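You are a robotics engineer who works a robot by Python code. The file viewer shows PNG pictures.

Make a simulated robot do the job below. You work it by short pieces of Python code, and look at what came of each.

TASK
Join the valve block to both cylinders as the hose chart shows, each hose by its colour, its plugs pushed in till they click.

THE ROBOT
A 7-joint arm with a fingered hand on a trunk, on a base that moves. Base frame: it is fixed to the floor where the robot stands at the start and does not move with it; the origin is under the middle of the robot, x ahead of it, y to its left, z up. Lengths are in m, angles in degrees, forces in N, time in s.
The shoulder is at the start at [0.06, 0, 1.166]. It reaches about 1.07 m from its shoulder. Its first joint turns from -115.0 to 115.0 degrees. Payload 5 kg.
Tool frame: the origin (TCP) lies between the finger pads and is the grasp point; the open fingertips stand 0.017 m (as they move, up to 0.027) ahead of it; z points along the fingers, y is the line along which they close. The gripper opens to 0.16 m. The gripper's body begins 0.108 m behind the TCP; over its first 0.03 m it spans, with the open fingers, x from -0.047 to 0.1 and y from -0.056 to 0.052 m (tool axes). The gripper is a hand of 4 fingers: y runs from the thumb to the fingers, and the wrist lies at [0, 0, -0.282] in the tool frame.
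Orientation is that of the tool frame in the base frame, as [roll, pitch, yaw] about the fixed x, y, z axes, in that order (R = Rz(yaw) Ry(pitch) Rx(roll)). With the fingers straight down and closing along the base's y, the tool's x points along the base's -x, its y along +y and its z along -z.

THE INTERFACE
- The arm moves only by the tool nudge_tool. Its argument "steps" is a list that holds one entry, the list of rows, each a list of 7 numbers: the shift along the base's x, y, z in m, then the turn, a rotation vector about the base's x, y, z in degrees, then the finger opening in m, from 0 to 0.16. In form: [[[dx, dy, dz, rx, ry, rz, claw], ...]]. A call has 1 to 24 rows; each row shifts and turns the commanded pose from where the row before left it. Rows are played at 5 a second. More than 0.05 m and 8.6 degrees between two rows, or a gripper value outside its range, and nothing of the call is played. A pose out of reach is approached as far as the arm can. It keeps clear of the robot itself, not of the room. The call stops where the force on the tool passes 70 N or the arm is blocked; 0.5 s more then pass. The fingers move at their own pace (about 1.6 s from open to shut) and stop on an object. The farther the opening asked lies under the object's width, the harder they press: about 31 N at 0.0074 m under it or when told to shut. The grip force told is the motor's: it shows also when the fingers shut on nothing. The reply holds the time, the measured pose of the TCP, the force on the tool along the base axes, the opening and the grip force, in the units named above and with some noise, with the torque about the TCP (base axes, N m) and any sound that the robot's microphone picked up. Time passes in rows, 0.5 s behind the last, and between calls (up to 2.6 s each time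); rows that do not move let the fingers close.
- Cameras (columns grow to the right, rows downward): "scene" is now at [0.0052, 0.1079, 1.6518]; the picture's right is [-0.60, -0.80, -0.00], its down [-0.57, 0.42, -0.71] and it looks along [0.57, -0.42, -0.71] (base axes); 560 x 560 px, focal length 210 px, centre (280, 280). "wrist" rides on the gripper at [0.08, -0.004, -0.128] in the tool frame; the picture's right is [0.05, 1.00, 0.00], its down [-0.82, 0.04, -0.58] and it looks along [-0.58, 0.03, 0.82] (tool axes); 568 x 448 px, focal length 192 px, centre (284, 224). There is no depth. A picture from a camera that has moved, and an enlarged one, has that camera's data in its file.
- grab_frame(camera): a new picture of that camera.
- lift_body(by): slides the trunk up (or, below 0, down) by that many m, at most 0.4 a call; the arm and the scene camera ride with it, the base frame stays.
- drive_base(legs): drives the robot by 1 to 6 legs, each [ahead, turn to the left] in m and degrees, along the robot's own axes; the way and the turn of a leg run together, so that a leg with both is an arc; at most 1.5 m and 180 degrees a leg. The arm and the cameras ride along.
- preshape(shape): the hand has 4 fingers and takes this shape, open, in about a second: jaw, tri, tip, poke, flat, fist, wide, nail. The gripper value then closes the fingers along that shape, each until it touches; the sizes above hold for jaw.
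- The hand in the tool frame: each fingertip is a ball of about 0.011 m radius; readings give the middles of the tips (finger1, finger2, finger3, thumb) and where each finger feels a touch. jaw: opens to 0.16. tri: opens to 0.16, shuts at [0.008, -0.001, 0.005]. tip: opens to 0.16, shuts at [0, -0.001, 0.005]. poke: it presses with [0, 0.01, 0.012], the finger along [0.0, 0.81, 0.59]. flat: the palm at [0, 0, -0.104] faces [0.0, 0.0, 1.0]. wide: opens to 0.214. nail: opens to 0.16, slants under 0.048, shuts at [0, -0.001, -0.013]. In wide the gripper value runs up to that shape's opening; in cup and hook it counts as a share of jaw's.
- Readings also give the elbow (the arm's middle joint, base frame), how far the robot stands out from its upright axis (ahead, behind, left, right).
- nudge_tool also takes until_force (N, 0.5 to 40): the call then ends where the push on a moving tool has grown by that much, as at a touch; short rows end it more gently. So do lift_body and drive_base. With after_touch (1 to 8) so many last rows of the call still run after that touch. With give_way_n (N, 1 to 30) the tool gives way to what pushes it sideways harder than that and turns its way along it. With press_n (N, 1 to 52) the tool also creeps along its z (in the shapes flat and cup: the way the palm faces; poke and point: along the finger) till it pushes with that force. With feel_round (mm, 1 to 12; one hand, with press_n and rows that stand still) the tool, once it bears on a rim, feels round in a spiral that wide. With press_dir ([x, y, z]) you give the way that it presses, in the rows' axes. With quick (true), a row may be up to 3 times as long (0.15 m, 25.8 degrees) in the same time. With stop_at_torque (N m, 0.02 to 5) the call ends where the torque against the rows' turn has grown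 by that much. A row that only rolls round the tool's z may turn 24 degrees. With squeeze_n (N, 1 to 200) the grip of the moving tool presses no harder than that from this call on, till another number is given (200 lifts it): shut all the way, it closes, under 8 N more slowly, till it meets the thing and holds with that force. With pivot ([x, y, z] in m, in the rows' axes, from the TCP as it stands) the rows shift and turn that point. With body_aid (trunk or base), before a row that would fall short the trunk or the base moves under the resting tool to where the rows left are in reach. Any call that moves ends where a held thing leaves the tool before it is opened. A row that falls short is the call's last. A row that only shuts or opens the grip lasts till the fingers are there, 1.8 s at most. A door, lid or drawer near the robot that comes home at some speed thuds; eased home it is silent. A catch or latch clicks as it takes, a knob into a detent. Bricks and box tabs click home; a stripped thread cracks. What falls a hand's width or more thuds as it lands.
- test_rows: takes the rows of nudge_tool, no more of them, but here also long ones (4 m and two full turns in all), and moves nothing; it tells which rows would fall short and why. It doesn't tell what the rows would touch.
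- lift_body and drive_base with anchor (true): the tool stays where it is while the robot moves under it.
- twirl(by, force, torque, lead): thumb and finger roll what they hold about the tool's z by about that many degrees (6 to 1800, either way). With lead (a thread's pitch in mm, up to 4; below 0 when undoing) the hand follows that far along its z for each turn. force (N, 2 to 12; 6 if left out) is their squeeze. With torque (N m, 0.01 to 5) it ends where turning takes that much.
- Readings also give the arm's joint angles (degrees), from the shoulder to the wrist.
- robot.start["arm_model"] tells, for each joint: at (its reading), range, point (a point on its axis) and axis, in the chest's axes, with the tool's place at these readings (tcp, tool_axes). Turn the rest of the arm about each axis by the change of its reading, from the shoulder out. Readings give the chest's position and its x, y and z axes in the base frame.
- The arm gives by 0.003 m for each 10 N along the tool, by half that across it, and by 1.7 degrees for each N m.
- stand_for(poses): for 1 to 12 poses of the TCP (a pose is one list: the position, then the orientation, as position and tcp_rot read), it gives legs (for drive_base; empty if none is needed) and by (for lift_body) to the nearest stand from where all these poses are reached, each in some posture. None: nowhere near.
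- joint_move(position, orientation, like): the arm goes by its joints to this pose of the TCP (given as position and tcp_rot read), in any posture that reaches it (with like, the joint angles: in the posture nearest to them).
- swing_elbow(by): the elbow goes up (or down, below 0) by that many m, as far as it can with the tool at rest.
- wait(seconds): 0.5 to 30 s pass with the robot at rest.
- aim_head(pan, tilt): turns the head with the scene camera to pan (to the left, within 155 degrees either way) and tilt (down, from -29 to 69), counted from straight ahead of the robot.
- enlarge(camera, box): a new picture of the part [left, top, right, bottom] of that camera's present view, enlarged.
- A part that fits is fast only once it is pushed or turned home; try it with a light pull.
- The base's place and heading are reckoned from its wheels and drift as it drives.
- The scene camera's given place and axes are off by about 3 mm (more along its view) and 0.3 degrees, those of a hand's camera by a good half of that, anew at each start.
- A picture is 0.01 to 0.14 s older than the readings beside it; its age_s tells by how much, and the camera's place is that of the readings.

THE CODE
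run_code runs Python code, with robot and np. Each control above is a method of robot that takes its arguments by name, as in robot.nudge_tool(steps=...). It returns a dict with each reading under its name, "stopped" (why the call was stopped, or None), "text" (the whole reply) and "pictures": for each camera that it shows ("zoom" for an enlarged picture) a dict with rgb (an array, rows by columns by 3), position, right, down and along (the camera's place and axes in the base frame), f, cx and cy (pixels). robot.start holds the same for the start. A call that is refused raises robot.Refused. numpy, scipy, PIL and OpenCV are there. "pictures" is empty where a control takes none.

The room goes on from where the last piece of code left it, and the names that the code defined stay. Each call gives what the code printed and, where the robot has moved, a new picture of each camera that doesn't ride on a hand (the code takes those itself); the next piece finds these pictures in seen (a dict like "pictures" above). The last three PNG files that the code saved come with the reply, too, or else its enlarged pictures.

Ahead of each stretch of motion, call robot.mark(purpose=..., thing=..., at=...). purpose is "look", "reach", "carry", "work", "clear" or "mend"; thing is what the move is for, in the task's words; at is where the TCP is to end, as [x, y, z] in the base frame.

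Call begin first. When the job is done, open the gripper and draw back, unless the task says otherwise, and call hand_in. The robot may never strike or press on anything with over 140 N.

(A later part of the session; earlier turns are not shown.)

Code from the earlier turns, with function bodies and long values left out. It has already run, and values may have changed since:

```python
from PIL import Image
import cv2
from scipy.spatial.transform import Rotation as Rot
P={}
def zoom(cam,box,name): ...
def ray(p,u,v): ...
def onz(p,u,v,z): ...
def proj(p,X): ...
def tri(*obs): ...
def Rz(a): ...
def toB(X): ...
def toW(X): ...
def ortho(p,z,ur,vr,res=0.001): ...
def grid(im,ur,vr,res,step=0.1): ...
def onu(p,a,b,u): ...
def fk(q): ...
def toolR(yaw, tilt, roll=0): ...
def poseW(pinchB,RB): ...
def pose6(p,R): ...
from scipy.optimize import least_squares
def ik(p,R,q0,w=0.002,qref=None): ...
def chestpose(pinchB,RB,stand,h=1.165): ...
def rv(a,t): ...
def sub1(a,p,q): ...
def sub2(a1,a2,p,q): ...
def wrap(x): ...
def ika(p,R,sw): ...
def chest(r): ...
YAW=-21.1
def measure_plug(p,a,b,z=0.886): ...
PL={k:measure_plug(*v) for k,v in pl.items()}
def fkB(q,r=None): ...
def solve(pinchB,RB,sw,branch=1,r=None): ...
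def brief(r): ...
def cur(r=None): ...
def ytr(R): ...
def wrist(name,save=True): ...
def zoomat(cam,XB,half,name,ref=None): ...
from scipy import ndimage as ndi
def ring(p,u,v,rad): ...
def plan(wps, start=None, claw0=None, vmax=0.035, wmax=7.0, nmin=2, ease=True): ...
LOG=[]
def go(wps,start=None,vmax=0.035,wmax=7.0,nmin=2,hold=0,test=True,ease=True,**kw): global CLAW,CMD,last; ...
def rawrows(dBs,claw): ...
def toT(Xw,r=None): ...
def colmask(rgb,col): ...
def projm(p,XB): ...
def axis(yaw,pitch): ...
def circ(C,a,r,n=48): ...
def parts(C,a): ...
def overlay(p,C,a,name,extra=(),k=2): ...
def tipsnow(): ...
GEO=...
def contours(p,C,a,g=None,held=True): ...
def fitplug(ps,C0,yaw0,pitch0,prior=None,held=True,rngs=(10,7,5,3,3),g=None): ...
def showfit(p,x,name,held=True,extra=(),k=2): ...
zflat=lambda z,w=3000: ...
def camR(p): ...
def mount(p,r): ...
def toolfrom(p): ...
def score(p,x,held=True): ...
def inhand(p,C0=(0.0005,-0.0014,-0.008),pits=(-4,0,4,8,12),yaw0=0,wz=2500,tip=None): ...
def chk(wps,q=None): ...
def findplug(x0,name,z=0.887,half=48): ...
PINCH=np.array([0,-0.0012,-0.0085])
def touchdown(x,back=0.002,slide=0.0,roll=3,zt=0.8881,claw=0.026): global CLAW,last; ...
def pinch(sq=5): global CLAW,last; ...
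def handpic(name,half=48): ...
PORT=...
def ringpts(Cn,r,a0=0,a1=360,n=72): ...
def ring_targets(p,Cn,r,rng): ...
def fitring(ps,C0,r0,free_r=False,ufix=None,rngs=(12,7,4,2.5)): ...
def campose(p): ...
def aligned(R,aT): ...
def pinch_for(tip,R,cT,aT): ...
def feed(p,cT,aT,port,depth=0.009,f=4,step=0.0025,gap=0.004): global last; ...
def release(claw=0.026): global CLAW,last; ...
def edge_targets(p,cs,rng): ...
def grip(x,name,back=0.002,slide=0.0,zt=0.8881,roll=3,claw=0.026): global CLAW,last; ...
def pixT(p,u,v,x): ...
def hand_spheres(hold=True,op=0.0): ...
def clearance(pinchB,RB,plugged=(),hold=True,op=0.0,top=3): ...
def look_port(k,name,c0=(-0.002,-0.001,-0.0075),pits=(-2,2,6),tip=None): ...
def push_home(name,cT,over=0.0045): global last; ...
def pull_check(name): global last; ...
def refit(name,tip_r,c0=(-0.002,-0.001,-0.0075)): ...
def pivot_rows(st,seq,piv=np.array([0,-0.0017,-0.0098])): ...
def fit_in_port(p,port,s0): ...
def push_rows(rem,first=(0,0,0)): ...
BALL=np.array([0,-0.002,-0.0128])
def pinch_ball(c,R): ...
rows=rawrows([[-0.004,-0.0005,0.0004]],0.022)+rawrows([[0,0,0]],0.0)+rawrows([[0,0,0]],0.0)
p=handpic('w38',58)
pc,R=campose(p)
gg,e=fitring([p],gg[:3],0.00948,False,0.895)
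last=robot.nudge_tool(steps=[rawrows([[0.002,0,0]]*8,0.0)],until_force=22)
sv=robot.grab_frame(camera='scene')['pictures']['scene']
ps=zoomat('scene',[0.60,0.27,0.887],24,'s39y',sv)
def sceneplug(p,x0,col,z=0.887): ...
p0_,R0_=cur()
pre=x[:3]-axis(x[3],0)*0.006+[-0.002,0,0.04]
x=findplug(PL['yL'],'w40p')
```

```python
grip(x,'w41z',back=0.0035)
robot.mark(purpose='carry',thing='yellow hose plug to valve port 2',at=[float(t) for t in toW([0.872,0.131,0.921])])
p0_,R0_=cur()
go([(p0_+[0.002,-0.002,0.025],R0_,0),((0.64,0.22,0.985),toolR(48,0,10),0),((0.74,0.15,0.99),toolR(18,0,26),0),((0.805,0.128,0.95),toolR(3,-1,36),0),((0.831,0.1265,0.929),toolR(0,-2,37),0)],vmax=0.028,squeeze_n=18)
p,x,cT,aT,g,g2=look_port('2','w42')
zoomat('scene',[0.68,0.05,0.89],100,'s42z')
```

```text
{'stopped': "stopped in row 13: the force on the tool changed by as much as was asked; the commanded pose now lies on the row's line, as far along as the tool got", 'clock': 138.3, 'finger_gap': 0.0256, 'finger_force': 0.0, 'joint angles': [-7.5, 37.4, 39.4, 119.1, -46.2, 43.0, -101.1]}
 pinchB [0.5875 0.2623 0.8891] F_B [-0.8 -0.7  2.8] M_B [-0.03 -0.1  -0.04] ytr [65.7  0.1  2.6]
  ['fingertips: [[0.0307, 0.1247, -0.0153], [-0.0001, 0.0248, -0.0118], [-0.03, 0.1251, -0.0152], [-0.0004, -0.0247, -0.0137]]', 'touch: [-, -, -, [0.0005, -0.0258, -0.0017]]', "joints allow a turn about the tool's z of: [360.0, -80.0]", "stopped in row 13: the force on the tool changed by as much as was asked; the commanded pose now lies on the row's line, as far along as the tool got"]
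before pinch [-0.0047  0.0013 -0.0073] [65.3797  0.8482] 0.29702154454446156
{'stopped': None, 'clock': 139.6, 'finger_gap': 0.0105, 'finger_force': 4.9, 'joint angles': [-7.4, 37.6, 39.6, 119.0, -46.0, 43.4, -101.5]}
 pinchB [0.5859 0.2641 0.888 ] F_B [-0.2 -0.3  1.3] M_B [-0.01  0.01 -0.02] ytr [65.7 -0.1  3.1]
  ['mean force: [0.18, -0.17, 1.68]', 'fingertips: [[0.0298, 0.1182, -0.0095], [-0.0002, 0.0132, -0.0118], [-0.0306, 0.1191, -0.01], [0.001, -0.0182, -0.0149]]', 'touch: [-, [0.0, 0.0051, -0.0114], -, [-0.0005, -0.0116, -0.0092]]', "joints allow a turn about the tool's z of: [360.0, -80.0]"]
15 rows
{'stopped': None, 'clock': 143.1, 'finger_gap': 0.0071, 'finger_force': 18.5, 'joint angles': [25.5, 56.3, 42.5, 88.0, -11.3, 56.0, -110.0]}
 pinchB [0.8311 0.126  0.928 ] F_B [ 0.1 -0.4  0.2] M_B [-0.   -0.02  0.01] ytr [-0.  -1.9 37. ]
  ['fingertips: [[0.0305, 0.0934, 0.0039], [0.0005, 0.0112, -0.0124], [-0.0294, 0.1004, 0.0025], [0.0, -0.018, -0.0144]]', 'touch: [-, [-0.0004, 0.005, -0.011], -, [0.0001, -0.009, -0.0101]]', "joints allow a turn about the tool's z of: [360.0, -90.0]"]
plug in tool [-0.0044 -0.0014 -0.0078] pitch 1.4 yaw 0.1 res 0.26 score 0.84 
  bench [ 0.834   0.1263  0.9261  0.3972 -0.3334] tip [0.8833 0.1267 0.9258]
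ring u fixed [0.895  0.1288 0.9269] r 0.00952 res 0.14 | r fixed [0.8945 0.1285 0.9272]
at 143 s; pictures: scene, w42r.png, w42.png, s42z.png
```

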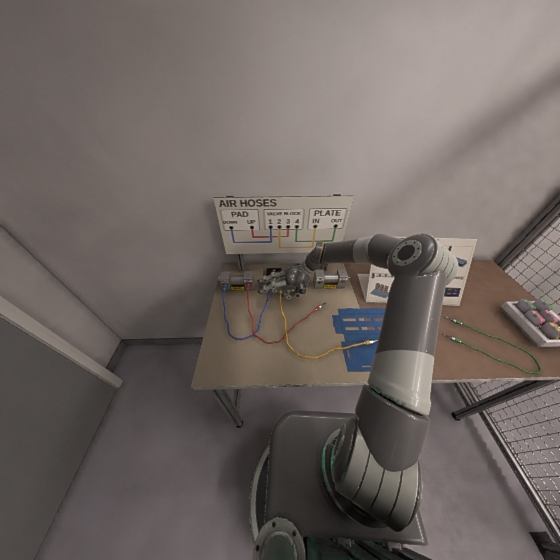

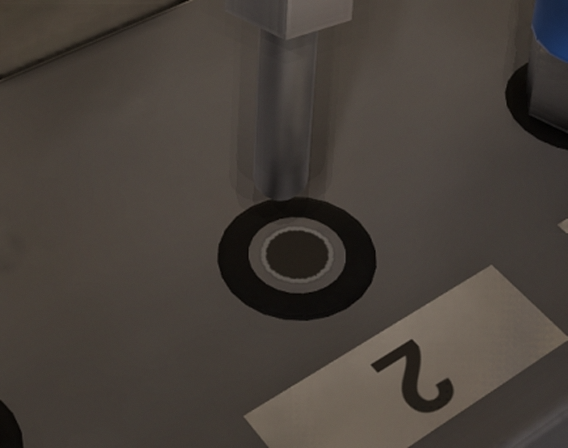

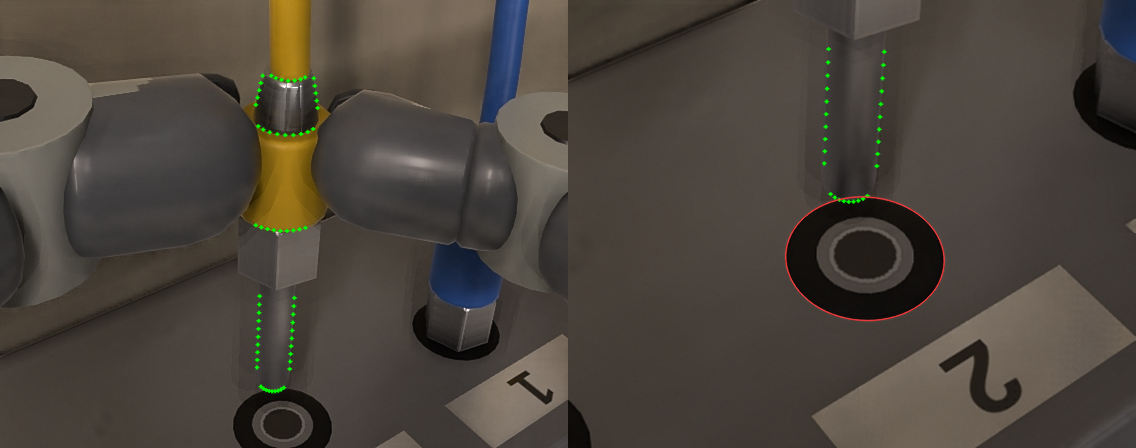

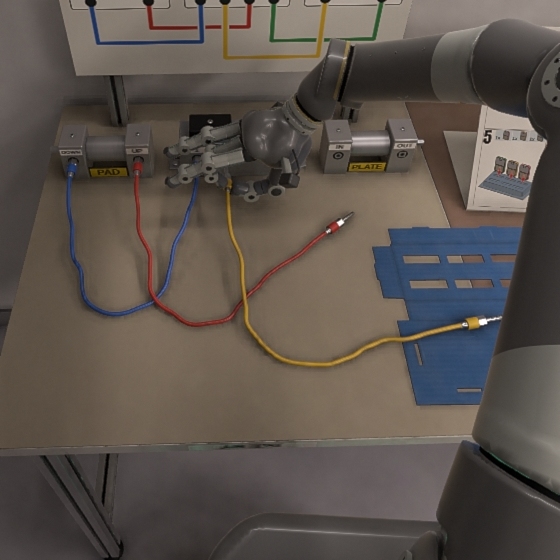

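```python
robot.mark(purpose='work',thing='yellow hose plug into valve port 2',at=[float(t) for t in toW([0.872,0.132,0.921])])
feed(p,cT,aT,g[:3]+[0,-0.0002,0.0004])
if not last['stopped']:
    if push_home('w43',cT): pull_check('w44')
    else: handpic('w44',58)
else: handpic('w43',58)
```

```text
{'stopped': None, 'clock': 145.3, 'finger_gap': 0.0068, 'finger_force': 17.9, 'joint angles': [23.6, 57.9, 41.7, 83.5, -12.2, 58.4, -109.8]}
 pinchB [0.8508 0.1266 0.93  ] F_B [-3.  -0.5 -0.7] M_B [ 0.02 -0.05 -0.04] ytr [-0.5 -1.9 37. ]
  ['fingertips: [[0.0305, 0.0934, 0.0039], [0.0005, 0.0112, -0.0124], [-0.0294, 0.1004, 0.0025], [0.0, -0.018, -0.0144]]', 'touch: [-, [-0.0011, 0.0049, -0.0096], -, [0.0004, -0.0087, -0.0095]]', "joints allow a turn about the tool's z of: [360.0, -80.0]"]
at [0.8505 0.1271 0.9291] to go 0.026115470503744298
{'stopped': None, 'clock': 147.9, 'finger_gap': 0.006, 'finger_force': 18.3, 'joint angles': [21.5, 60.1, 40.9, 77.7, -13.7, 61.9, -110.3]}
 pinchB [0.8726 0.1268 0.9304] F_B [-12.2  -2.7   0.3] M_B [ 0.04 -0.08 -0.11] ytr [-0.6 -1.8 37.1]
  ['fingertips: [[0.0305, 0.0934, 0.0039], [0.0005, 0.0112, -0.0124], [-0.0294, 0.1004, 0.0025], [0.0, -0.018, -0.0144]]', 'touch: [-, [0.0006, 0.0048, -0.0078], -, [0.0005, -0.009, -0.0108]]', "joints allow a turn about the tool's z of: [360.0, -80.0]", 'heard: snap']
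{'stopped': None, 'clock': 149.0, 'finger_gap': 0.006, 'finger_force': 17.6, 'joint angles': [21.9, 59.6, 41.1, 78.7, -13.4, 61.0, -110.2]}
 pinchB [0.8717 0.1262 0.9306] F_B [ 6.8 -1.2 -0.2] M_B [-0.    0.03  0.03] ytr [-0.5 -1.6 37. ]
  ['mean force: [5.02, -2.86, -0.68]', 'fingertips: [[0.0305, 0.0934, 0.0039], [0.0005, 0.0112, -0.0124], [-0.0294, 0.1004, 0.0025], [0.0, -0.0171, -0.0144]]', 'touch: [-, [-0.0004, 0.0053, -0.0085], -, [-0.0003, -0.0081, -0.0091]]', "joints allow a turn about the tool's z of: [360.0, -80.0]"]
[0.8715 0.1256 0.9303]
at 149 s; pictures: scene, w43.png, w44.png
```

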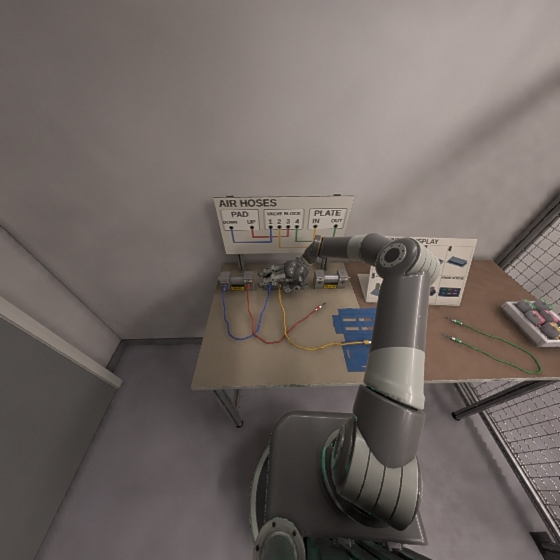

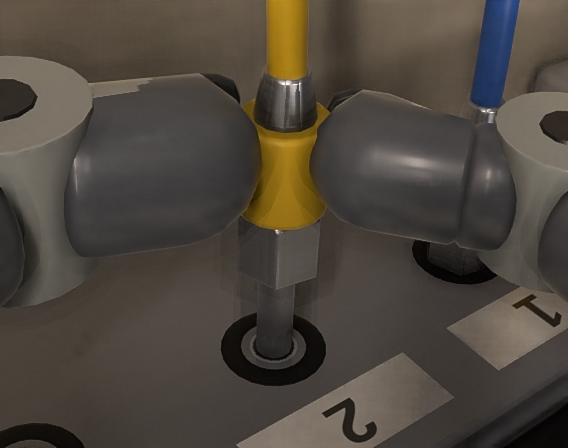

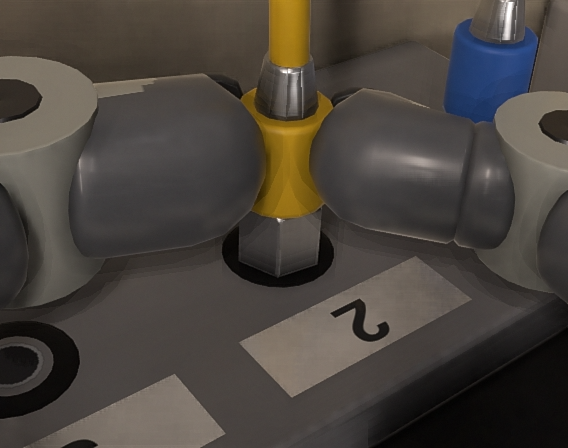

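```python
sv=robot.grab_frame(camera='scene')['pictures']['scene']
A,yw,L=measure_plug(P['s42z'],(333,227),(353,213),0.887);print(A,yw)
ps=zoomat('scene',A,24,'s44r',sv)
x=sceneplug(ps,np.r_[A,yw],'r');showfit(ps,x,'s44r',False,k=1);PL['rR']=x.copy();x[:2]-=[0.003,0.001]
print(clearance(np.r_[x[:2],0.889],toolR(x[3],0,3),['1','2'],hold=False,op=0.008,top=4))
robot.mark(purpose='clear',thing='yellow hose plug in valve port 2',at=[float(t) for t in toW([0.85,0.11,0.955])])
release()
robot.mark(purpose='reach',thing='second red hose plug',at=[float(t) for t in toW(x[:3]-[0,0,0.008])])
p0_,R0_=cur();pre=x[:3]-axis(x[3],0)*0.006+[0,0,0.04]
go([(p0_+[-0.012,0,0]-R0_[:,2]*0.028,R0_,0.026),((0.795,0.03,0.97),toolR(-14,0,18),0.026),(pre,toolR(x[3],0,3),0.026)],vmax=0.03)
x=findplug(x,'w45p')
```

```text
[ 0.7765 -0.0433  0.887 ] -53.55997292486798
scene plug [  0.775   -0.0429   0.887  -53.0757   0.5584] score 0.87
[(-5.0, 'block', 'f3'), (1.2, 'table', 't'), (35.0, 'capIN', 'f3K2'), (49.5, 'solR', 'f3K2')]
{'stopped': None, 'clock': 150.0, 'finger_gap': 0.0233, 'finger_force': 0.1, 'joint angles': [21.8, 59.7, 41.1, 78.7, -13.4, 61.1, -110.2]}
 pinchB [0.8691 0.1268 0.9293] F_B [ 0.2 -0.2  0.1] M_B [ 0.02 -0.02  0.03] ytr [-0.5 -2.  36.9]
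  ['fingertips: [[0.0294, 0.1079, -0.0031], [0.0, 0.023, -0.0118], [-0.0301, 0.1107, -0.0042], [-0.0005, -0.0268, -0.0149]]', "joints allow a turn about the tool's z of: [360.0, -80.0]"]
12 rows
{'stopped': None, 'clock': 152.9, 'finger_gap': 0.0269, 'finger_force': 0.1, 'joint angles': [7.7, 33.2, 11.6, 106.3, -18.9, 44.6, -46.0]}
 pinchB [ 0.7675 -0.0378  0.9269] F_B [-5.1  0.2  1.6] M_B [ 0.02 -0.21  0.39] ytr [-52.6   0.5   3.4]
  ['fingertips: [[0.03, 0.1233, -0.0145], [0.0004, 0.024, -0.0124], [-0.0301, 0.1174, -0.0099], [-0.0006, -0.0261, -0.014]]', 'touch: [-, -, [-0.037, 0.1322, -0.008], -]', "joints allow a turn about the tool's z of: [310.0, -150.0]"]
plug [  0.7742  -0.0428   0.887  -53.0233   0.938 ] score 0.80 res 0.35
at 153 s; pictures: scene, s44r.png, w45p.png
```

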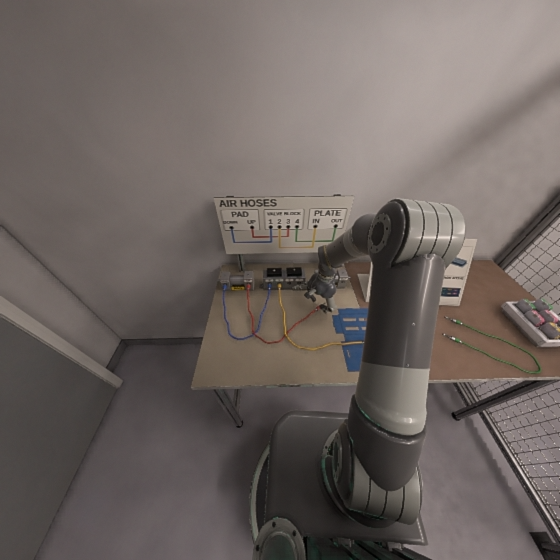

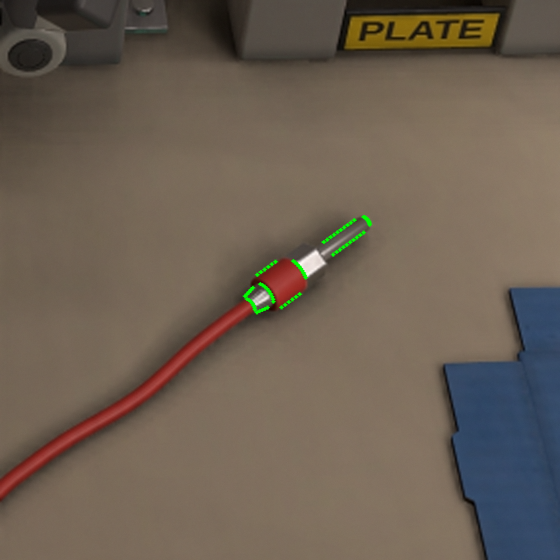

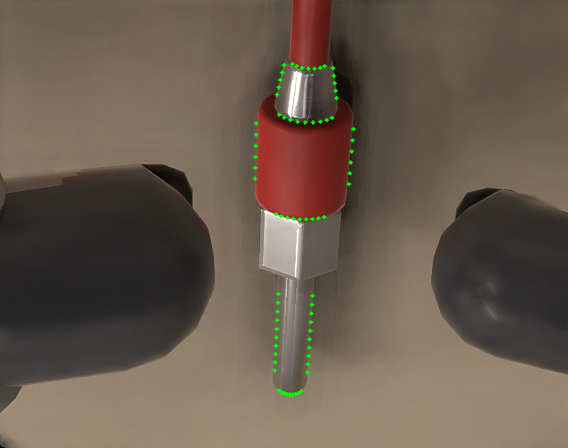

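```python
xr=x.copy();xr[:3]-=axis(x[3],0)*0.003;xr[3]=-38
p0_,R0_=cur()
g_=np.array([xr[0],xr[1],0.8921]);RB=toolR(-38,0,3)
rows=plan([(p0_+[0,0,-0.008],toolR(-42,0,3),0.028),(g_,RB,0.029)],vmax=0.012,wmax=6)
last=robot.nudge_tool(steps=[rows]);CLAW=0.029;brief(last)
last=robot.nudge_tool(steps=[rawrows([[0,0,-0.0012]]*7,0.029)],until_force=2.5);brief(last)
p=handpic('w46z',56);xx,e=fitplug(p,x[:3],x[3],0,held=False,prior=zflat(0.887,1500));t,R=toolfrom(p);print(R.T@(xx[:3]-t),xx)
```

```text
{'stopped': None, 'clock': 154.5, 'finger_gap': 0.0281, 'finger_force': 0.0, 'joint angles': [10.2, 38.8, 14.3, 103.6, -22.3, 43.8, -58.1]}
 pinchB [ 0.7735 -0.0425  0.892 ] F_B [-0.1  0.4 -0.3] M_B [-0.01  0.01  0.02] ytr [-38.3  -0.2   2.5]
  ['fingertips: [[0.03, 0.1233, -0.0145], [0.0004, 0.0251, -0.0126], [-0.0301, 0.1247, -0.015], [-0.0004, -0.0265, -0.0145]]', "joints allow a turn about the tool's z of: [320.0, -140.0]"]
{'stopped': "stopped in row 6: the force on the tool changed by as much as was asked; the commanded pose now lies on the row's line, as far along as the tool got", 'clock': 156.3, 'finger_gap': 0.0282, 'finger_force': 0.1, 'joint angles': [10.0, 39.1, 14.1, 103.7, -22.3, 43.2, -57.6]}
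 pinchB [ 0.7735 -0.0416  0.8866] F_B [-0.6 -0.3  0.7] M_B [-0.02  0.03  0.01] ytr [-38.6  -0.2   2.6]
  ['fingertips: [[0.03, 0.1233, -0.0145], [0.0004, 0.0251, -0.0126], [-0.0301, 0.1247, -0.015], [-0.0004, -0.0265, -0.0145]]', 'touch: [-, -, -, [0.0, -0.0266, -0.0016]]', "joints allow a turn about the tool's z of: [320.0, -140.0]", "stopped in row 6: the force on the tool changed by as much as was asked; the commanded pose now lies on the row's line, as far along as the tool got"]
[-0.0008 -0.0027 -0.0071] [  0.774   -0.0425   0.8871 -53.4702   0.799 ]
at 156 s; pictures: scene, w46z.png
```

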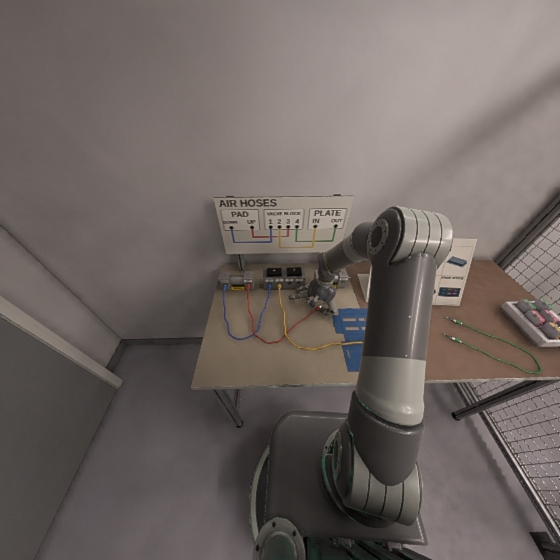

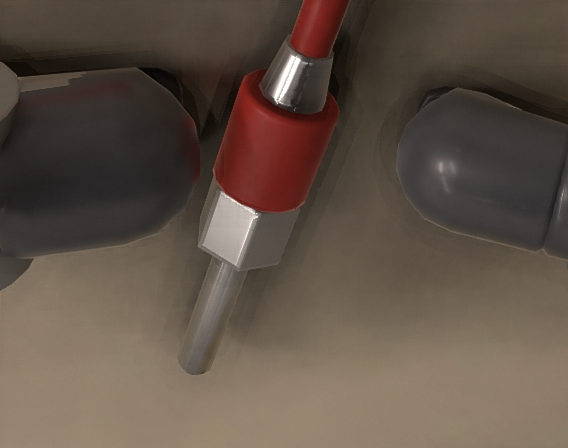

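```python
d=(R[:,0]*0.0025+R[:,1]*-0.0015)*np.array([1,1,0])
rows=rawrows([d],0.0)+rawrows([[0,0,0]]*3,0.0)
last=robot.nudge_tool(steps=[rows],squeeze_n=5,press_n=3);CLAW=0.0;brief(last)
p=handpic('w47z',56);x,cT,aT=inhand(p,C0=(-0.003,-0.001,-0.008),pits=(-2,1));showfit(p,x,'w47z',k=1)
for ro in (46,47,48,49,50): print(ro,clearance(PORT['3']+[-0.0215,0,0.001],toolR(0,-1.5,ro),['1','2','UP'],top=4))
```

```text
{'stopped': None, 'clock': 157.6, 'finger_gap': 0.0119, 'finger_force': 4.7, 'joint angles': [10.0, 38.8, 14.2, 104.4, -22.1, 42.7, -57.3]}
 pinchB [ 0.7701 -0.0406  0.8886] F_B [-0.1  0.4 -0.8] M_B [0.01 0.   0.01] ytr [-38.6  -0.2   2.6]
  ['mean force: [-0.16, -0.04, 0.39]', 'fingertips: [[0.0299, 0.1198, -0.0111], [0.0004, 0.0135, -0.012], [-0.0303, 0.1209, -0.0111], [0.0007, -0.02, -0.0135]]', 'touch: [-, [0.0022, 0.0056, -0.0094], -, [-0.0019, -0.01, -0.0102]]', "joints allow a turn about the tool's z of: [320.0, -140.0]"]
plug in tool [-0.0027 -0.0002 -0.0079] pitch 0.5 yaw -4.9 res 0.31 score 0.45 
  bench [  0.7722  -0.0414   0.8875 -43.2929   0.0654] tip [ 0.8081 -0.0752  0.8876]
46 [(-0.4, 'solL', 'f3'), (3.8, 'block', 'tK1'), (9.7, 'capIN', 'palm'), (16.9, 'table', 'tK2')]
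47 [(0.9, 'solL', 'f3'), (3.8, 'block', 'tK1'), (7.5, 'capIN', 'palm'), (16.3, 'table', 'tK2')]
48 [(2.1, 'solL', 'f3'), (3.8, 'block', 'tK1'), (5.3, 'capIN', 'palm'), (15.7, 'table', 'tK2')]
49 [(3.0, 'capIN', 'palm'), (3.4, 'solL', 'f3'), (3.8, 'block', 'tK1'), (15.0, 'table', 'tK1')]
50 [(0.8, 'capIN', 'palm'), (3.8, 'block', 'tK1'), (4.6, 'solL', 'f3'), (13.7, 'table', 'tK1')]
at 158 s; pictures: scene, w47z.png
```

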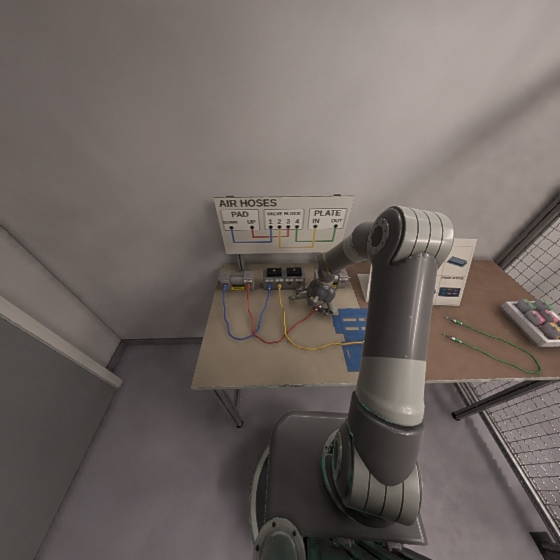

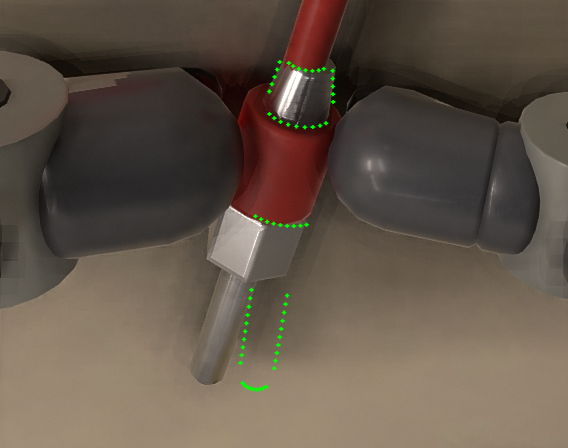

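```python
robot.mark(purpose='carry',thing='red hose plug to valve port 3',at=[float(t) for t in toW([0.872,0.085,0.922])])
p0_,R0_=cur()
go([(p0_+[-0.002,0,0.02],toolR(-34,0,6),0),((0.785,0.01,0.945),toolR(-16,0,26),0),((0.812,0.068,0.942),toolR(-2,-1,44),0),((0.829,0.0792,0.929),toolR(0,-1.5,48),0)],vmax=0.022,squeeze_n=19)
p=handpic('w48',58)
```

```text
11 rows
{'stopped': None, 'clock': 160.2, 'finger_gap': 0.0066, 'finger_force': 18.7, 'joint angles': [37.1, 64.4, 49.7, 86.3, -12.4, 61.5, -120.1]}
 pinchB [0.8294 0.0783 0.928 ] F_B [-0.1  0.4 -0.3] M_B [-0.04 -0.01 -0.02] ytr [ 0.5 -1.  48.1]
  ['fingertips: [[0.0297, 0.0975, 0.0038], [-0.0002, 0.0117, -0.0119], [-0.0302, 0.0954, 0.0038], [0.0002, -0.0181, -0.015]]', 'touch: [-, [0.0012, 0.0047, -0.0083], -, [-0.0018, -0.0091, -0.0088]]', "joints allow a turn about the tool's z of: [360.0, -70.0]"]
at 160 s; pictures: scene, w48.png
```

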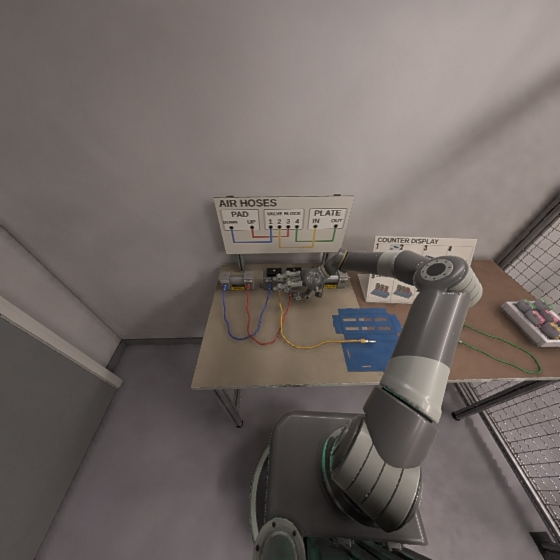

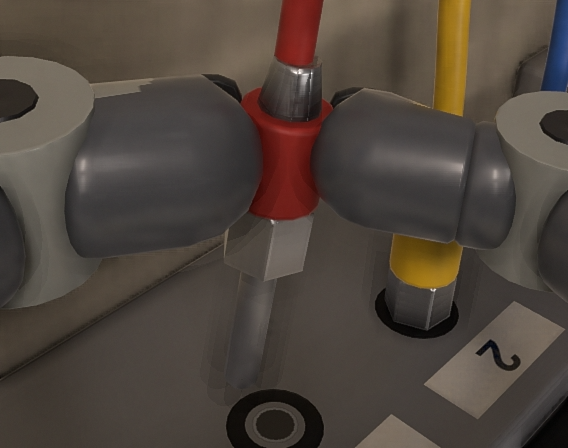

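```python
p=handpic('w48',58);pr=zoomat('wrist',PORT['3']-[0.01,0,0],38,'w48r',P['w48_full'])
x,cT,aT=inhand(p,C0=(-0.002,-0.001,-0.0075),pits=(0,3),yaw0=-6)
g,e=fitring([pr],PORT['3'],0.00945,True,0.895);print(g,e)
Image.fromarray(np.hstack([showfit(p,x,None,k=1),showfit(pr,x,None,extra=[ringpts(g[:3],g[3])],k=1)])).save('w48.png')
```

```text
plug in tool [-0.0033 -0.0018 -0.0068] pitch 6.5 yaw -6.4 res 0.31 score 0.71 
  bench [ 0.8323  0.0788  0.9258 -7.7582 -1.0284] tip [0.8812 0.0721 0.9249]
[0.895  0.0798 0.9276 0.0094] 0.12635344843611762
at 160 s; pictures: w48r.png, w48.png
```

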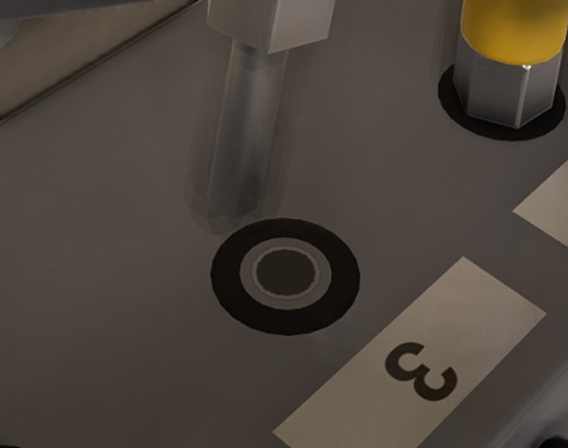

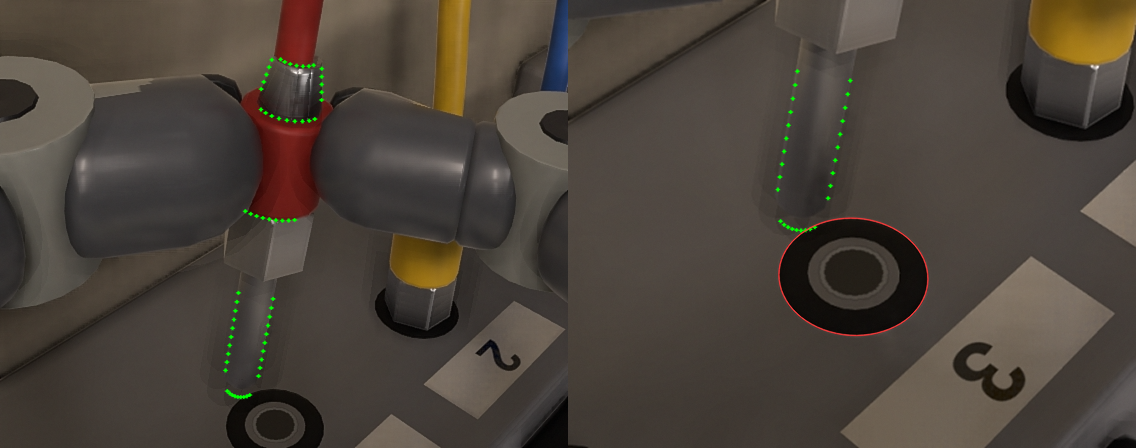

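```python
def stretch(p,box,name,k=4):
    a=p['rgb'][box[1]:box[3],box[0]:box[2]].astype(float);lo,hi=np.percentile(a,3),np.percentile(a,99)
    a=np.clip((a-lo)/(hi-lo),0,1)*255;m=a.mean(2,keepdims=True);a=np.clip(m+(a-m)*2,0,255)
    Image.fromarray(cv2.resize(a.astype(np.uint8),None,fx=k,fy=k,interpolation=cv2.INTER_CUBIC)).save(name+'.png')
stretch(pr,(170,90,310,250),'st')
```

```text
at 160 s; pictures: st.png
```

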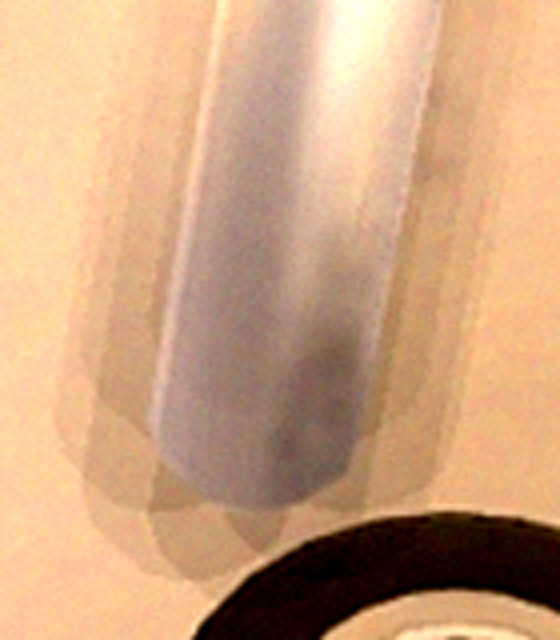

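```python
def refit(name,tip_r,c0=(-0.002,-0.001,-0.0075),yaw0=0,pit0=1):
    p=P[name];pr=P[name+'r'];t,R=toolfrom(p);a=R@np.array([-1,np.radians(yaw0),-np.radians(pit0)]);a/=np.linalg.norm(a);C=t+R@np.array(c0)
    x=np.r_[C,np.degrees(np.arctan2(a[1],a[0])),np.degrees(np.arcsin(a[2]))]
    for rng in (12,7,4,2.5,2):
        T_,N_,W_=edge_targets(p,contours(p,x[:3],axis(*x[3:]))[:-1],rng)
        def f(y):
            cs=contours(p,y[:3],axis(*y[3:]));uv=np.vstack([projm(p,X) for _,X in cs[:-1]])
            dt=projm(pr,cs[-1][1][4])-np.array(tip_r)
            return np.r_[((uv-T_)*N_).sum(1)*W_,((R.T@(y[:3]-t))[2]-c0[2])*2500,np.tile(dt*0.6,8)]
        r=least_squares(f,x,x_scale=[1e-3]*3+[1,1],loss='soft_l1',f_scale=0.7);x=r.x
    cT=R.T@(x[:3]-t);aT=R.T@axis(*x[3:])
    print('plug in tool',cT,'pitch %.1f yaw %.1f'%(np.degrees(np.arcsin(-aT[2])),np.degrees(np.arctan2(aT[1],-aT[0]))),'res %.2f'%np.median(np.abs(r.fun)),'bench',x,'tip',x[:3]+GEO['tip']*axis(*x[3:]))
    Image.fromarray(np.hstack([showfit(p,x,None,k=1),showfit(pr,x,None,k=1)])).save(name+'.png')
    return x,cT,aT
x,cT,aT=refit('w48',(170+247/4,90+509/4),c0=(-0.002,-0.001,-0.0068),yaw0=-6.4,pit0=3)
st=campose(p);Ra=aligned(st[1],aT);print(ytr(Ra))
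for dep in (0,0.009,0.015,0.02): print(dep,clearance(pinch_for(g[:3]+[dep,0,0],Ra,cT,aT),Ra,['1','2','UP']))
```

```text
plug in tool [-0.003  -0.0018 -0.0068] pitch 4.1 yaw -6.1 res 0.09 bench [ 0.832   0.0788  0.9259 -5.781  -2.4305] tip [0.881  0.0738 0.9238]
[ 9.1547  2.7016 48.0742]
0 [(12.6, 'capIN', 'palm'), (16.0, 'table', 'tK2'), (21.7, 'block', 'palm')]
0.009 [(9.1, 'capIN', 'palm'), (16.0, 'table', 'tK2'), (16.4, 'block', 'tK1')]
0.015 [(7.7, 'capIN', 'palm'), (10.5, 'block', 'tK1'), (16.0, 'table', 'tK2')]
0.02 [(5.5, 'block', 'tK1'), (7.3, 'capIN', 'palm'), (16.0, 'table', 'tK2')]
at 160 s; pictures: w48.png
```

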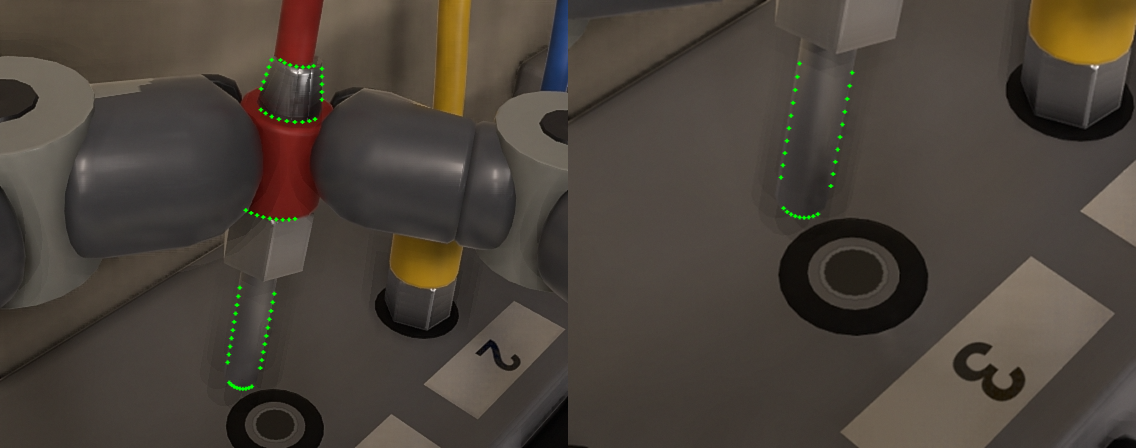

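```python
robot.mark(purpose='work',thing='red hose plug into valve port 3',at=[float(t) for t in toW([0.873,0.085,0.922])])
feed(p,cT,aT,g[:3],depth=0.012)
p=handpic('w49',58);print(campose(p)[0],ytr(campose(p)[1]))
```

```text
{'stopped': "stopped in row 11: the force on the tool changed by as much as was asked; the commanded pose now lies on the row's line, as far along as the tool got", 'clock': 163.3, 'finger_gap': 0.0066, 'finger_force': 19.1, 'joint angles': [33.0, 67.5, 49.3, 77.2, -17.2, 69.8, -125.7]}
 pinchB [0.8521 0.0794 0.9293] F_B [-1.8  0.  -0.1] M_B [ 0.02 -0.02 -0.04] ytr [ 8.4  2.1 47.8]
  ['fingertips: [[0.0297, 0.0975, 0.0038], [-0.0002, 0.0117, -0.0119], [-0.0302, 0.0954, 0.0038], [0.0002, -0.0181, -0.015]]', 'touch: [-, [0.0011, 0.0049, -0.008], -, [-0.0024, -0.0091, -0.0092]]', "joints allow a turn about the tool's z of: [360.0, -60.0]", "stopped in row 11: the force on the tool changed by as much as was asked; the commanded pose now lies on the row's line, as far along as the tool got"]
[0.8525 0.0793 0.9291] [ 8.4797  2.1021 48.009 ]
at 163 s; pictures: scene, w49.png
```

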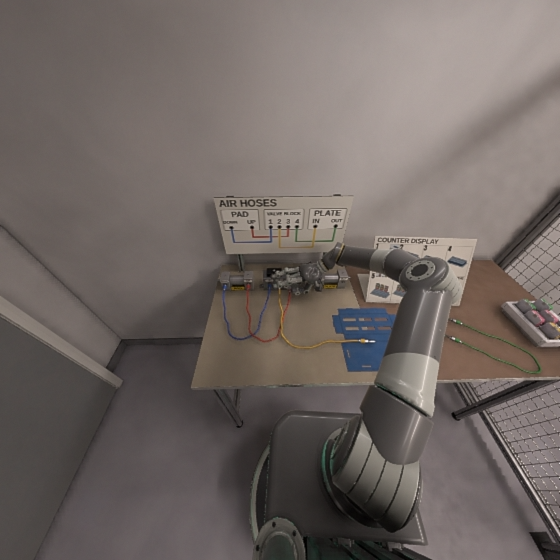

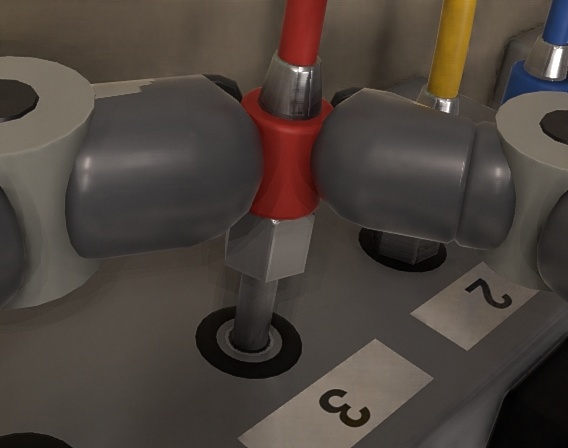

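```python
pc,R=campose(p);c=pc+R@(cT-PINCH);R1=toolR(0,-1,48.5);print(c)
tg=c+[0.011,0,0]-R1@(cT-PINCH)
print(clearance(tg,R1,['1','2','UP']),clearance(tg+[0.0105,0,0],R1,['1','2','UP']))
rows=plan([(tg,R1,0)],start=(pc,R),vmax=0.003,wmax=2,ease=False)
rem=0.8765+0.0048-(c[0]+0.011);n=int(np.ceil(rem/0.002));print(rem)
rows+=rawrows([[rem/n,0,0]]*n,0.0)
last=robot.nudge_tool(steps=[rows],until_force=22);LOG.append(last);brief(last)
if 'snap' in last['text']: pull_check('w50')
else: handpic('w50',58)
```

```text
[0.8554 0.0805 0.9276]
[(6.3, 'capIN', 'palm'), (8.4, 'solL', 'f3'), (14.3, 'block', 'tK1')] [(3.5, 'solL', 'f3'), (3.9, 'block', 'tK1'), (5.0, 'capIN', 'palm')]
0.014928829732283933
{'stopped': None, 'clock': 165.9, 'finger_gap': 0.0063, 'finger_force': 19.1, 'joint angles': [32.2, 68.3, 48.7, 75.1, -14.6, 67.7, -120.9]}
 pinchB [0.8751 0.0793 0.9306] F_B [-14.   -2.6   1.1] M_B [ 0.05 -0.07 -0.13] ytr [ 0.3 -0.8 48.7]
  ['fingertips: [[0.0302, 0.0943, 0.0036], [-0.0002, 0.0117, -0.0119], [-0.0302, 0.0954, 0.0038], [0.0002, -0.0181, -0.015]]', 'touch: [-, [0.0003, 0.005, -0.0066], [-0.0299, 0.0873, 0.0113], [0.0001, -0.0095, -0.0085]]', "joints allow a turn about the tool's z of: [360.0, -70.0]", 'heard: snap']
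{'stopped': None, 'clock': 167.0, 'finger_gap': 0.0063, 'finger_force': 19.2, 'joint angles': [32.8, 67.9, 48.9, 76.2, -14.3, 66.8, -120.8]}
 pinchB [0.8728 0.0793 0.9298] F_B [6.7 1.6 2.2] M_B [ 0.01 -0.01  0.01] ytr [ 0.5 -0.5 48.6]
  ['mean force: [5.74, -1.73, 2.02]', 'fingertips: [[0.0302, 0.0943, 0.0036], [-0.0002, 0.0117, -0.0119], [-0.0302, 0.0954, 0.0038], [0.0001, -0.0169, -0.0155]]', 'touch: [-, [0.0007, 0.004, -0.0063], [-0.03, 0.0882, 0.01], [0.0001, -0.0094, -0.0079]]', "joints allow a turn about the tool's z of: [360.0, -70.0]"]
[0.8727 0.0785 0.9299]
at 167 s; pictures: scene, w50.png
```

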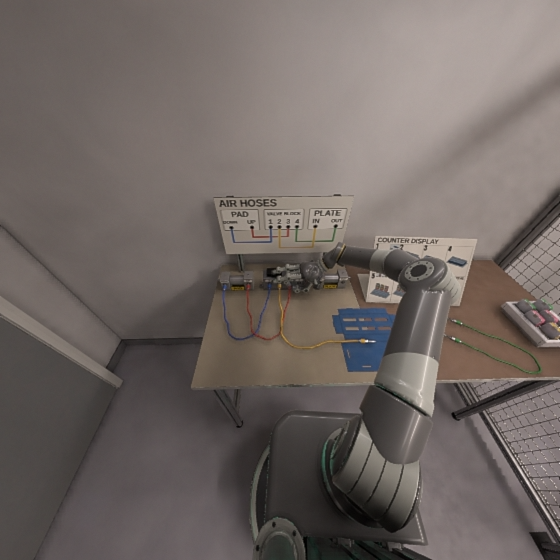

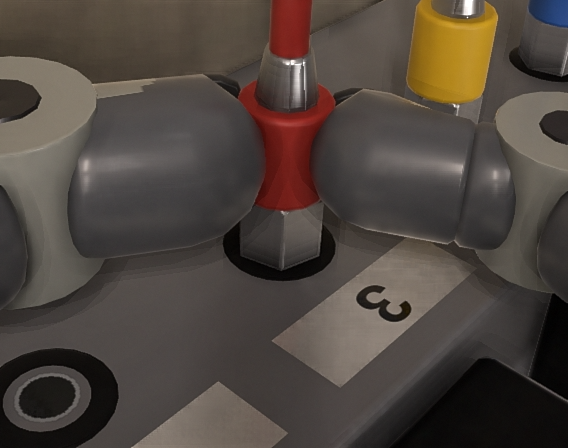

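```python
sv=robot.grab_frame(camera='scene')['pictures']['scene']
A=toB(onz(sv,364,341,0.889));print(A)
ps=zoomat('scene',A,24,'s50y',sv)
x=sceneplug(ps,np.r_[A,-92],'y',z=0.889);showfit(ps,x,'s50y',False,k=1);PL['yR']=x.copy()
print(clearance(np.r_[x[:2],0.891],toolR(x[3],0,3),['1','2','3'],hold=False,op=0.008,top=3))
for ti,ro,du in ((-2,37,-0.042),(4,41,-0.037),(10,44,-0.031),(10,44,-0.021),(10,46,-0.021),(12,45,-0.021)):
    print('IN',ti,ro,du,clearance(PORT['IN']+[du,0,0.001],toolR(0,ti,ro),['2','3'],top=4))
zoomat('scene',[0.70,0.0,0.89],110,'s50z',sv)
```

```text
[ 0.6075 -0.2003  0.889 ]
scene plug [  0.6077  -0.1944   0.889  -93.3883   0.9521] score 0.94
[(3.2, 'table', 't'), (77.8, 'card', 'f3'), (150.8, 'capOUT', 'f1')]
IN -2 37 -0.042 [(10.4, 'block', 'f3'), (13.6, 'solR', 'f3'), (23.1, 'table', 'tK2'), (23.5, 'capOUT', 'tK1')]
IN 4 41 -0.037 [(10.2, 'solR', 'f3'), (15.3, 'block', 'f3'), (19.8, 'table', 'tK2'), (22.9, 'capIN', 'tK2')]
IN 10 44 -0.031 [(11.3, 'solR', 'f3'), (16.7, 'table', 'tK2'), (17.6, 'capIN', 'tK2'), (20.9, 'block', 'f3')]
IN 10 44 -0.021 [(8.4, 'capIN', 'tK2'), (8.6, 'solR', 'f3'), (12.3, 'capOUT', 'tK1'), (12.7, 'barL', 'tK2')]
IN 10 46 -0.021 [(8.1, 'capIN', 'tK2'), (11.9, 'solR', 'f3'), (12.5, 'capOUT', 'tK1'), (12.8, 'barL', 'tK2')]
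IN 12 45 -0.021 [(8.6, 'capIN', 'tK2'), (11.3, 'solR', 'f3'), (12.9, 'barL', 'tK2'), (13.8, 'capOUT', 'tK1')]
at 167 s; pictures: s50y.png, s50z.png
```

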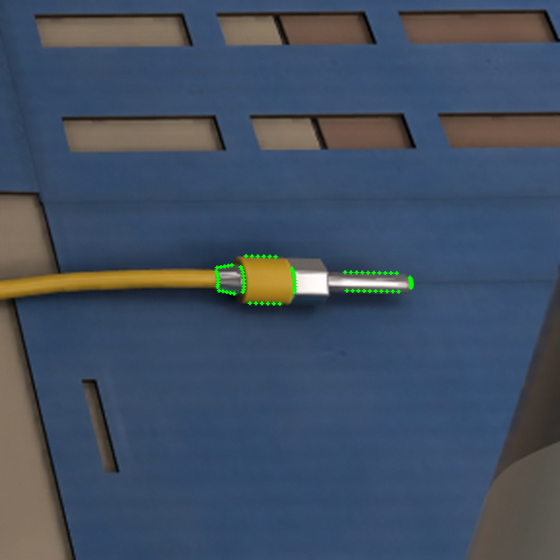

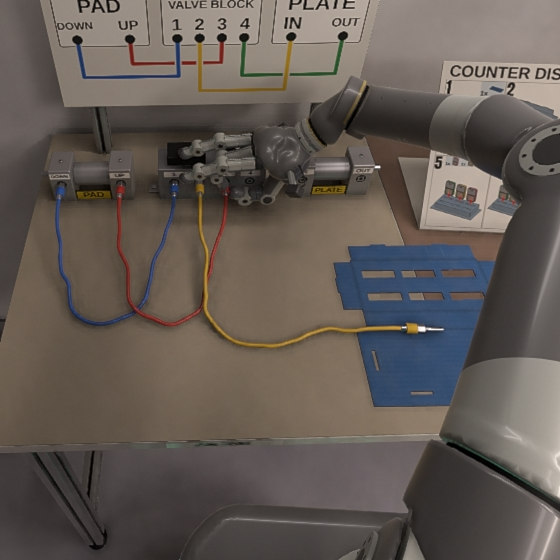

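```python
def path_clear(rows,start=None,plugged=(),hold=False,op=0.006,skip=0):
    pc,R=start or cur();p_,R_=poseW(pc,R);worst=[]
    for i,r_ in enumerate(rows):
        for _ in range(2):
            p_=p_+np.array(r_[:3])/2;R_=Rot.from_rotvec(np.array(r_[3:6])/2,degrees=True).as_matrix()@R_
            if i>=skip: worst.append((clearance(toB(p_+R_@PINCH),Rz(-YAW)@R_,plugged,hold,op,1)[0],i))
    return sorted(worst)[:3]
x=PL['yR'].copy();x[:2]-=[0.002,0.001];pre=x[:3]-axis(x[3],0)*0.006+[0,0,0.04]
def wps_(p0_,R0_): return [(p0_+[-0.014,0,0.002]-R0_[:,2]*0.026,R0_,0.026),((0.78,0.0,0.975),toolR(-14,0,26),0.026),((0.665,-0.13,0.97),toolR(-62,0,7),0.026),(pre,toolR(x[3],0,3),0.026)]
print(path_clear(plan(wps_(*cur()),wmax=7.8),plugged=['1','2']))
robot.mark(purpose='clear',thing='red hose plug in valve port 3',at=[float(t) for t in toW([0.85,0.06,0.95])])
release()
robot.mark(purpose='reach',thing='second yellow hose plug',at=[float(t) for t in toW(x[:3]-[0,0,0.008])])
go(wps_(*cur()),wmax=7.8)
x=findplug(x,'w51p',z=0.889)
```

```text
[((8.2, 'block', 'tK1'), 0), ((11.5, 'block', 'tK1'), 0), ((20.8, 'block', 'tK1'), 1)]
{'stopped': None, 'clock': 167.9, 'finger_gap': 0.0173, 'finger_force': 0.1, 'joint angles': [32.7, 67.9, 48.8, 76.1, -14.3, 66.9, -120.7]}
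 pinchB [0.872  0.081  0.9303] F_B [0.5 0.2 0.4] M_B [ 0.01 -0.03  0.  ] ytr [ 0.1 -0.9 48.6]
  ['fingertips: [[0.0299, 0.0989, 0.002], [-0.0003, 0.0198, -0.0119], [-0.0298, 0.0991, 0.0022], [0.0004, -0.0238, -0.0137]]', "joints allow a turn about the tool's z of: [360.0, -70.0]"]
17 rows
{'stopped': None, 'clock': 171.8, 'finger_gap': 0.0269, 'finger_force': 0.1, 'joint angles': [28.1, 20.1, 8.7, 128.8, -13.0, 33.4, -26.0]}
 pinchB [ 0.6045 -0.1895  0.9294] F_B [ 0.1  0.4 -0.4] M_B [-0.02 -0.02  0.  ] ytr [-93.3   0.2   2.7]
  ['fingertips: [[0.0295, 0.1249, -0.015], [-0.0003, 0.0239, -0.0119], [-0.0293, 0.122, -0.0122], [-0.0007, -0.0262, -0.014]]', "joints allow a turn about the tool's z of: [310.0, -180.0]"]
plug [  0.6066  -0.1926   0.889  -93.3734   1.2197] score 0.87 res 0.51
at 172 s; pictures: scene, w51p.png
```

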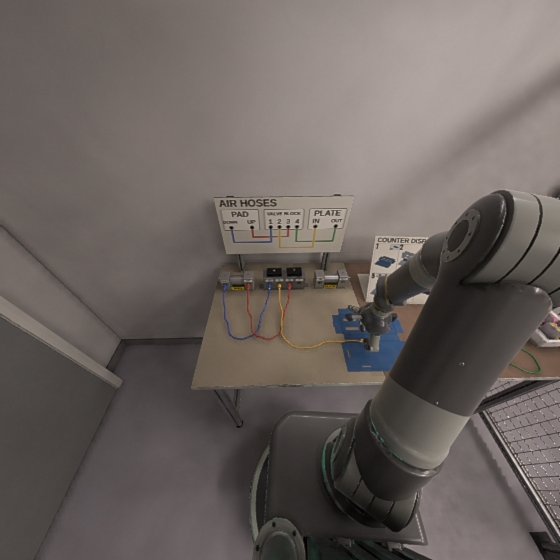

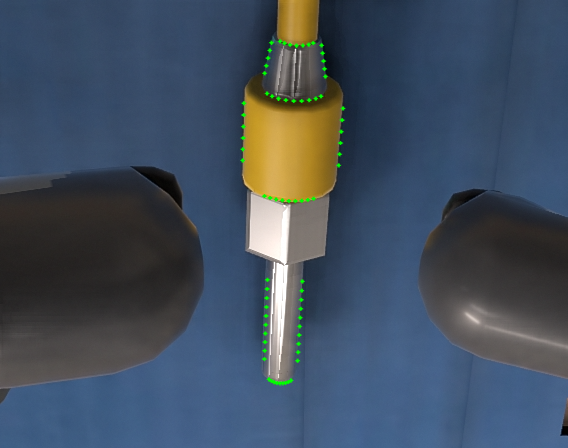

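```python
grip(x,'w52z',back=0.003,zt=0.8901)
robot.mark(purpose='carry',thing='yellow hose plug to PLATE IN',at=[float(t) for t in toW([0.872,-0.063,0.921])])
p0_,R0_=cur()
wps=[(p0_+[0,0,0.024],toolR(-92,0,5),0),((0.67,-0.15,0.955),toolR(-62,0,14),0),((0.77,-0.085,0.955),toolR(-18,0,30),0),((0.829,-0.0688,0.929),toolR(0,-1.5,37),0)]
pcl=path_clear(plan(wps,vmax=0.028,wmax=7.5),plugged=['2','3'],hold=True,op=0,skip=2);print(pcl);assert pcl[0][0][0]>3
go(wps,vmax=0.028,wmax=7.5,squeeze_n=18)
p,x,cT,aT,g,g2=look_port('IN','w53',c0=(-0.003,-0.001,-0.0075))
```

```text
{'stopped': "stopped in row 11: the force on the tool changed by as much as was asked; the commanded pose now lies on the row's line, as far along as the tool got", 'clock': 174.8, 'finger_gap': 0.0266, 'finger_force': 0.0, 'joint angles': [27.9, 25.4, 8.1, 128.8, -12.0, 27.0, -24.2]}
 pinchB [ 0.6068 -0.191   0.8914] F_B [ 1.  -0.7  2. ] M_B [-0.01  0.02 -0.01] ytr [-93.3  -0.4   3.2]
  ['fingertips: [[0.0295, 0.1249, -0.015], [-0.0003, 0.0239, -0.0119], [-0.0293, 0.122, -0.0122], [0.0, -0.0247, -0.0139]]', 'touch: [-, -, -, [-0.0004, -0.026, -0.0016]]', "joints allow a turn about the tool's z of: [300.0, -190.0]", "stopped in row 11: the force on the tool changed by as much as was asked; the commanded pose now lies on the row's line, as far along as the tool got"]
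before pinch [-0.0035 -0.0028 -0.0074] [-93.597    0.6308] 0.6922391468493514
{'stopped': None, 'clock': 176.1, 'finger_gap': 0.0109, 'finger_force': 4.9, 'joint angles': [28.0, 25.3, 8.2, 129.2, -11.9, 26.7, -24.2]}
 pinchB [ 0.6038 -0.1912  0.8896] F_B [ 0.9 -0.1  0.3] M_B [-0.01  0.03 -0.01] ytr [-93.3  -0.4   3.2]
  ['mean force: [-0.33, -0.18, 1.35]', 'fingertips: [[0.03, 0.1213, -0.0125], [-0.0001, 0.0137, -0.0128], [-0.0297, 0.1168, -0.0083], [-0.0004, -0.0191, -0.0158]]', 'touch: [-, [-0.0006, 0.0053, -0.0101], -, [-0.0003, -0.0092, -0.0109]]', "joints allow a turn about the tool's z of: [300.0, -190.0]"]
[((23.7, 'table', 'tK2'), 15), ((26.2, 'table', 'tK2'), 15), ((28.7, 'table', 'tK2'), 14)]
16 rows
{'stopped': None, 'clock': 179.7, 'finger_gap': 0.0065, 'finger_force': 17.2, 'joint angles': [42.0, 60.9, 45.5, 80.0, -24.4, 72.5, -123.6]}
 pinchB [ 0.8306 -0.0673  0.9298] F_B [ 0.5  0.5 -0.1] M_B [-0.01 -0.    0.  ] ytr [-0.3 -1.4 36.9]
  ['fingertips: [[0.0305, 0.0954, 0.0035], [0.0, 0.0128, -0.0116], [-0.0296, 0.1019, 0.0021], [-0.0004, -0.0163, -0.0136]]', 'touch: [-, [0.0006, 0.005, -0.0095], -, [-0.0001, -0.0081, -0.0114]]', "joints allow a turn about the tool's z of: [360.0, -60.0]"]
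plug in tool [-0.0027 -0.0011 -0.0077] pitch 2.3 yaw -0.4 res 0.29 score 0.86 
  bench [ 0.8343 -0.066   0.9292 -0.9938  0.6682] tip [ 0.8836 -0.0669  0.9298]
ring u fixed [ 0.895  -0.0678  0.9276] r 0.00830 res 0.10 | r fixed [ 0.8961 -0.0651  0.9275]
at 180 s; pictures: scene, w52z.png, w53r.png, w53.png
```

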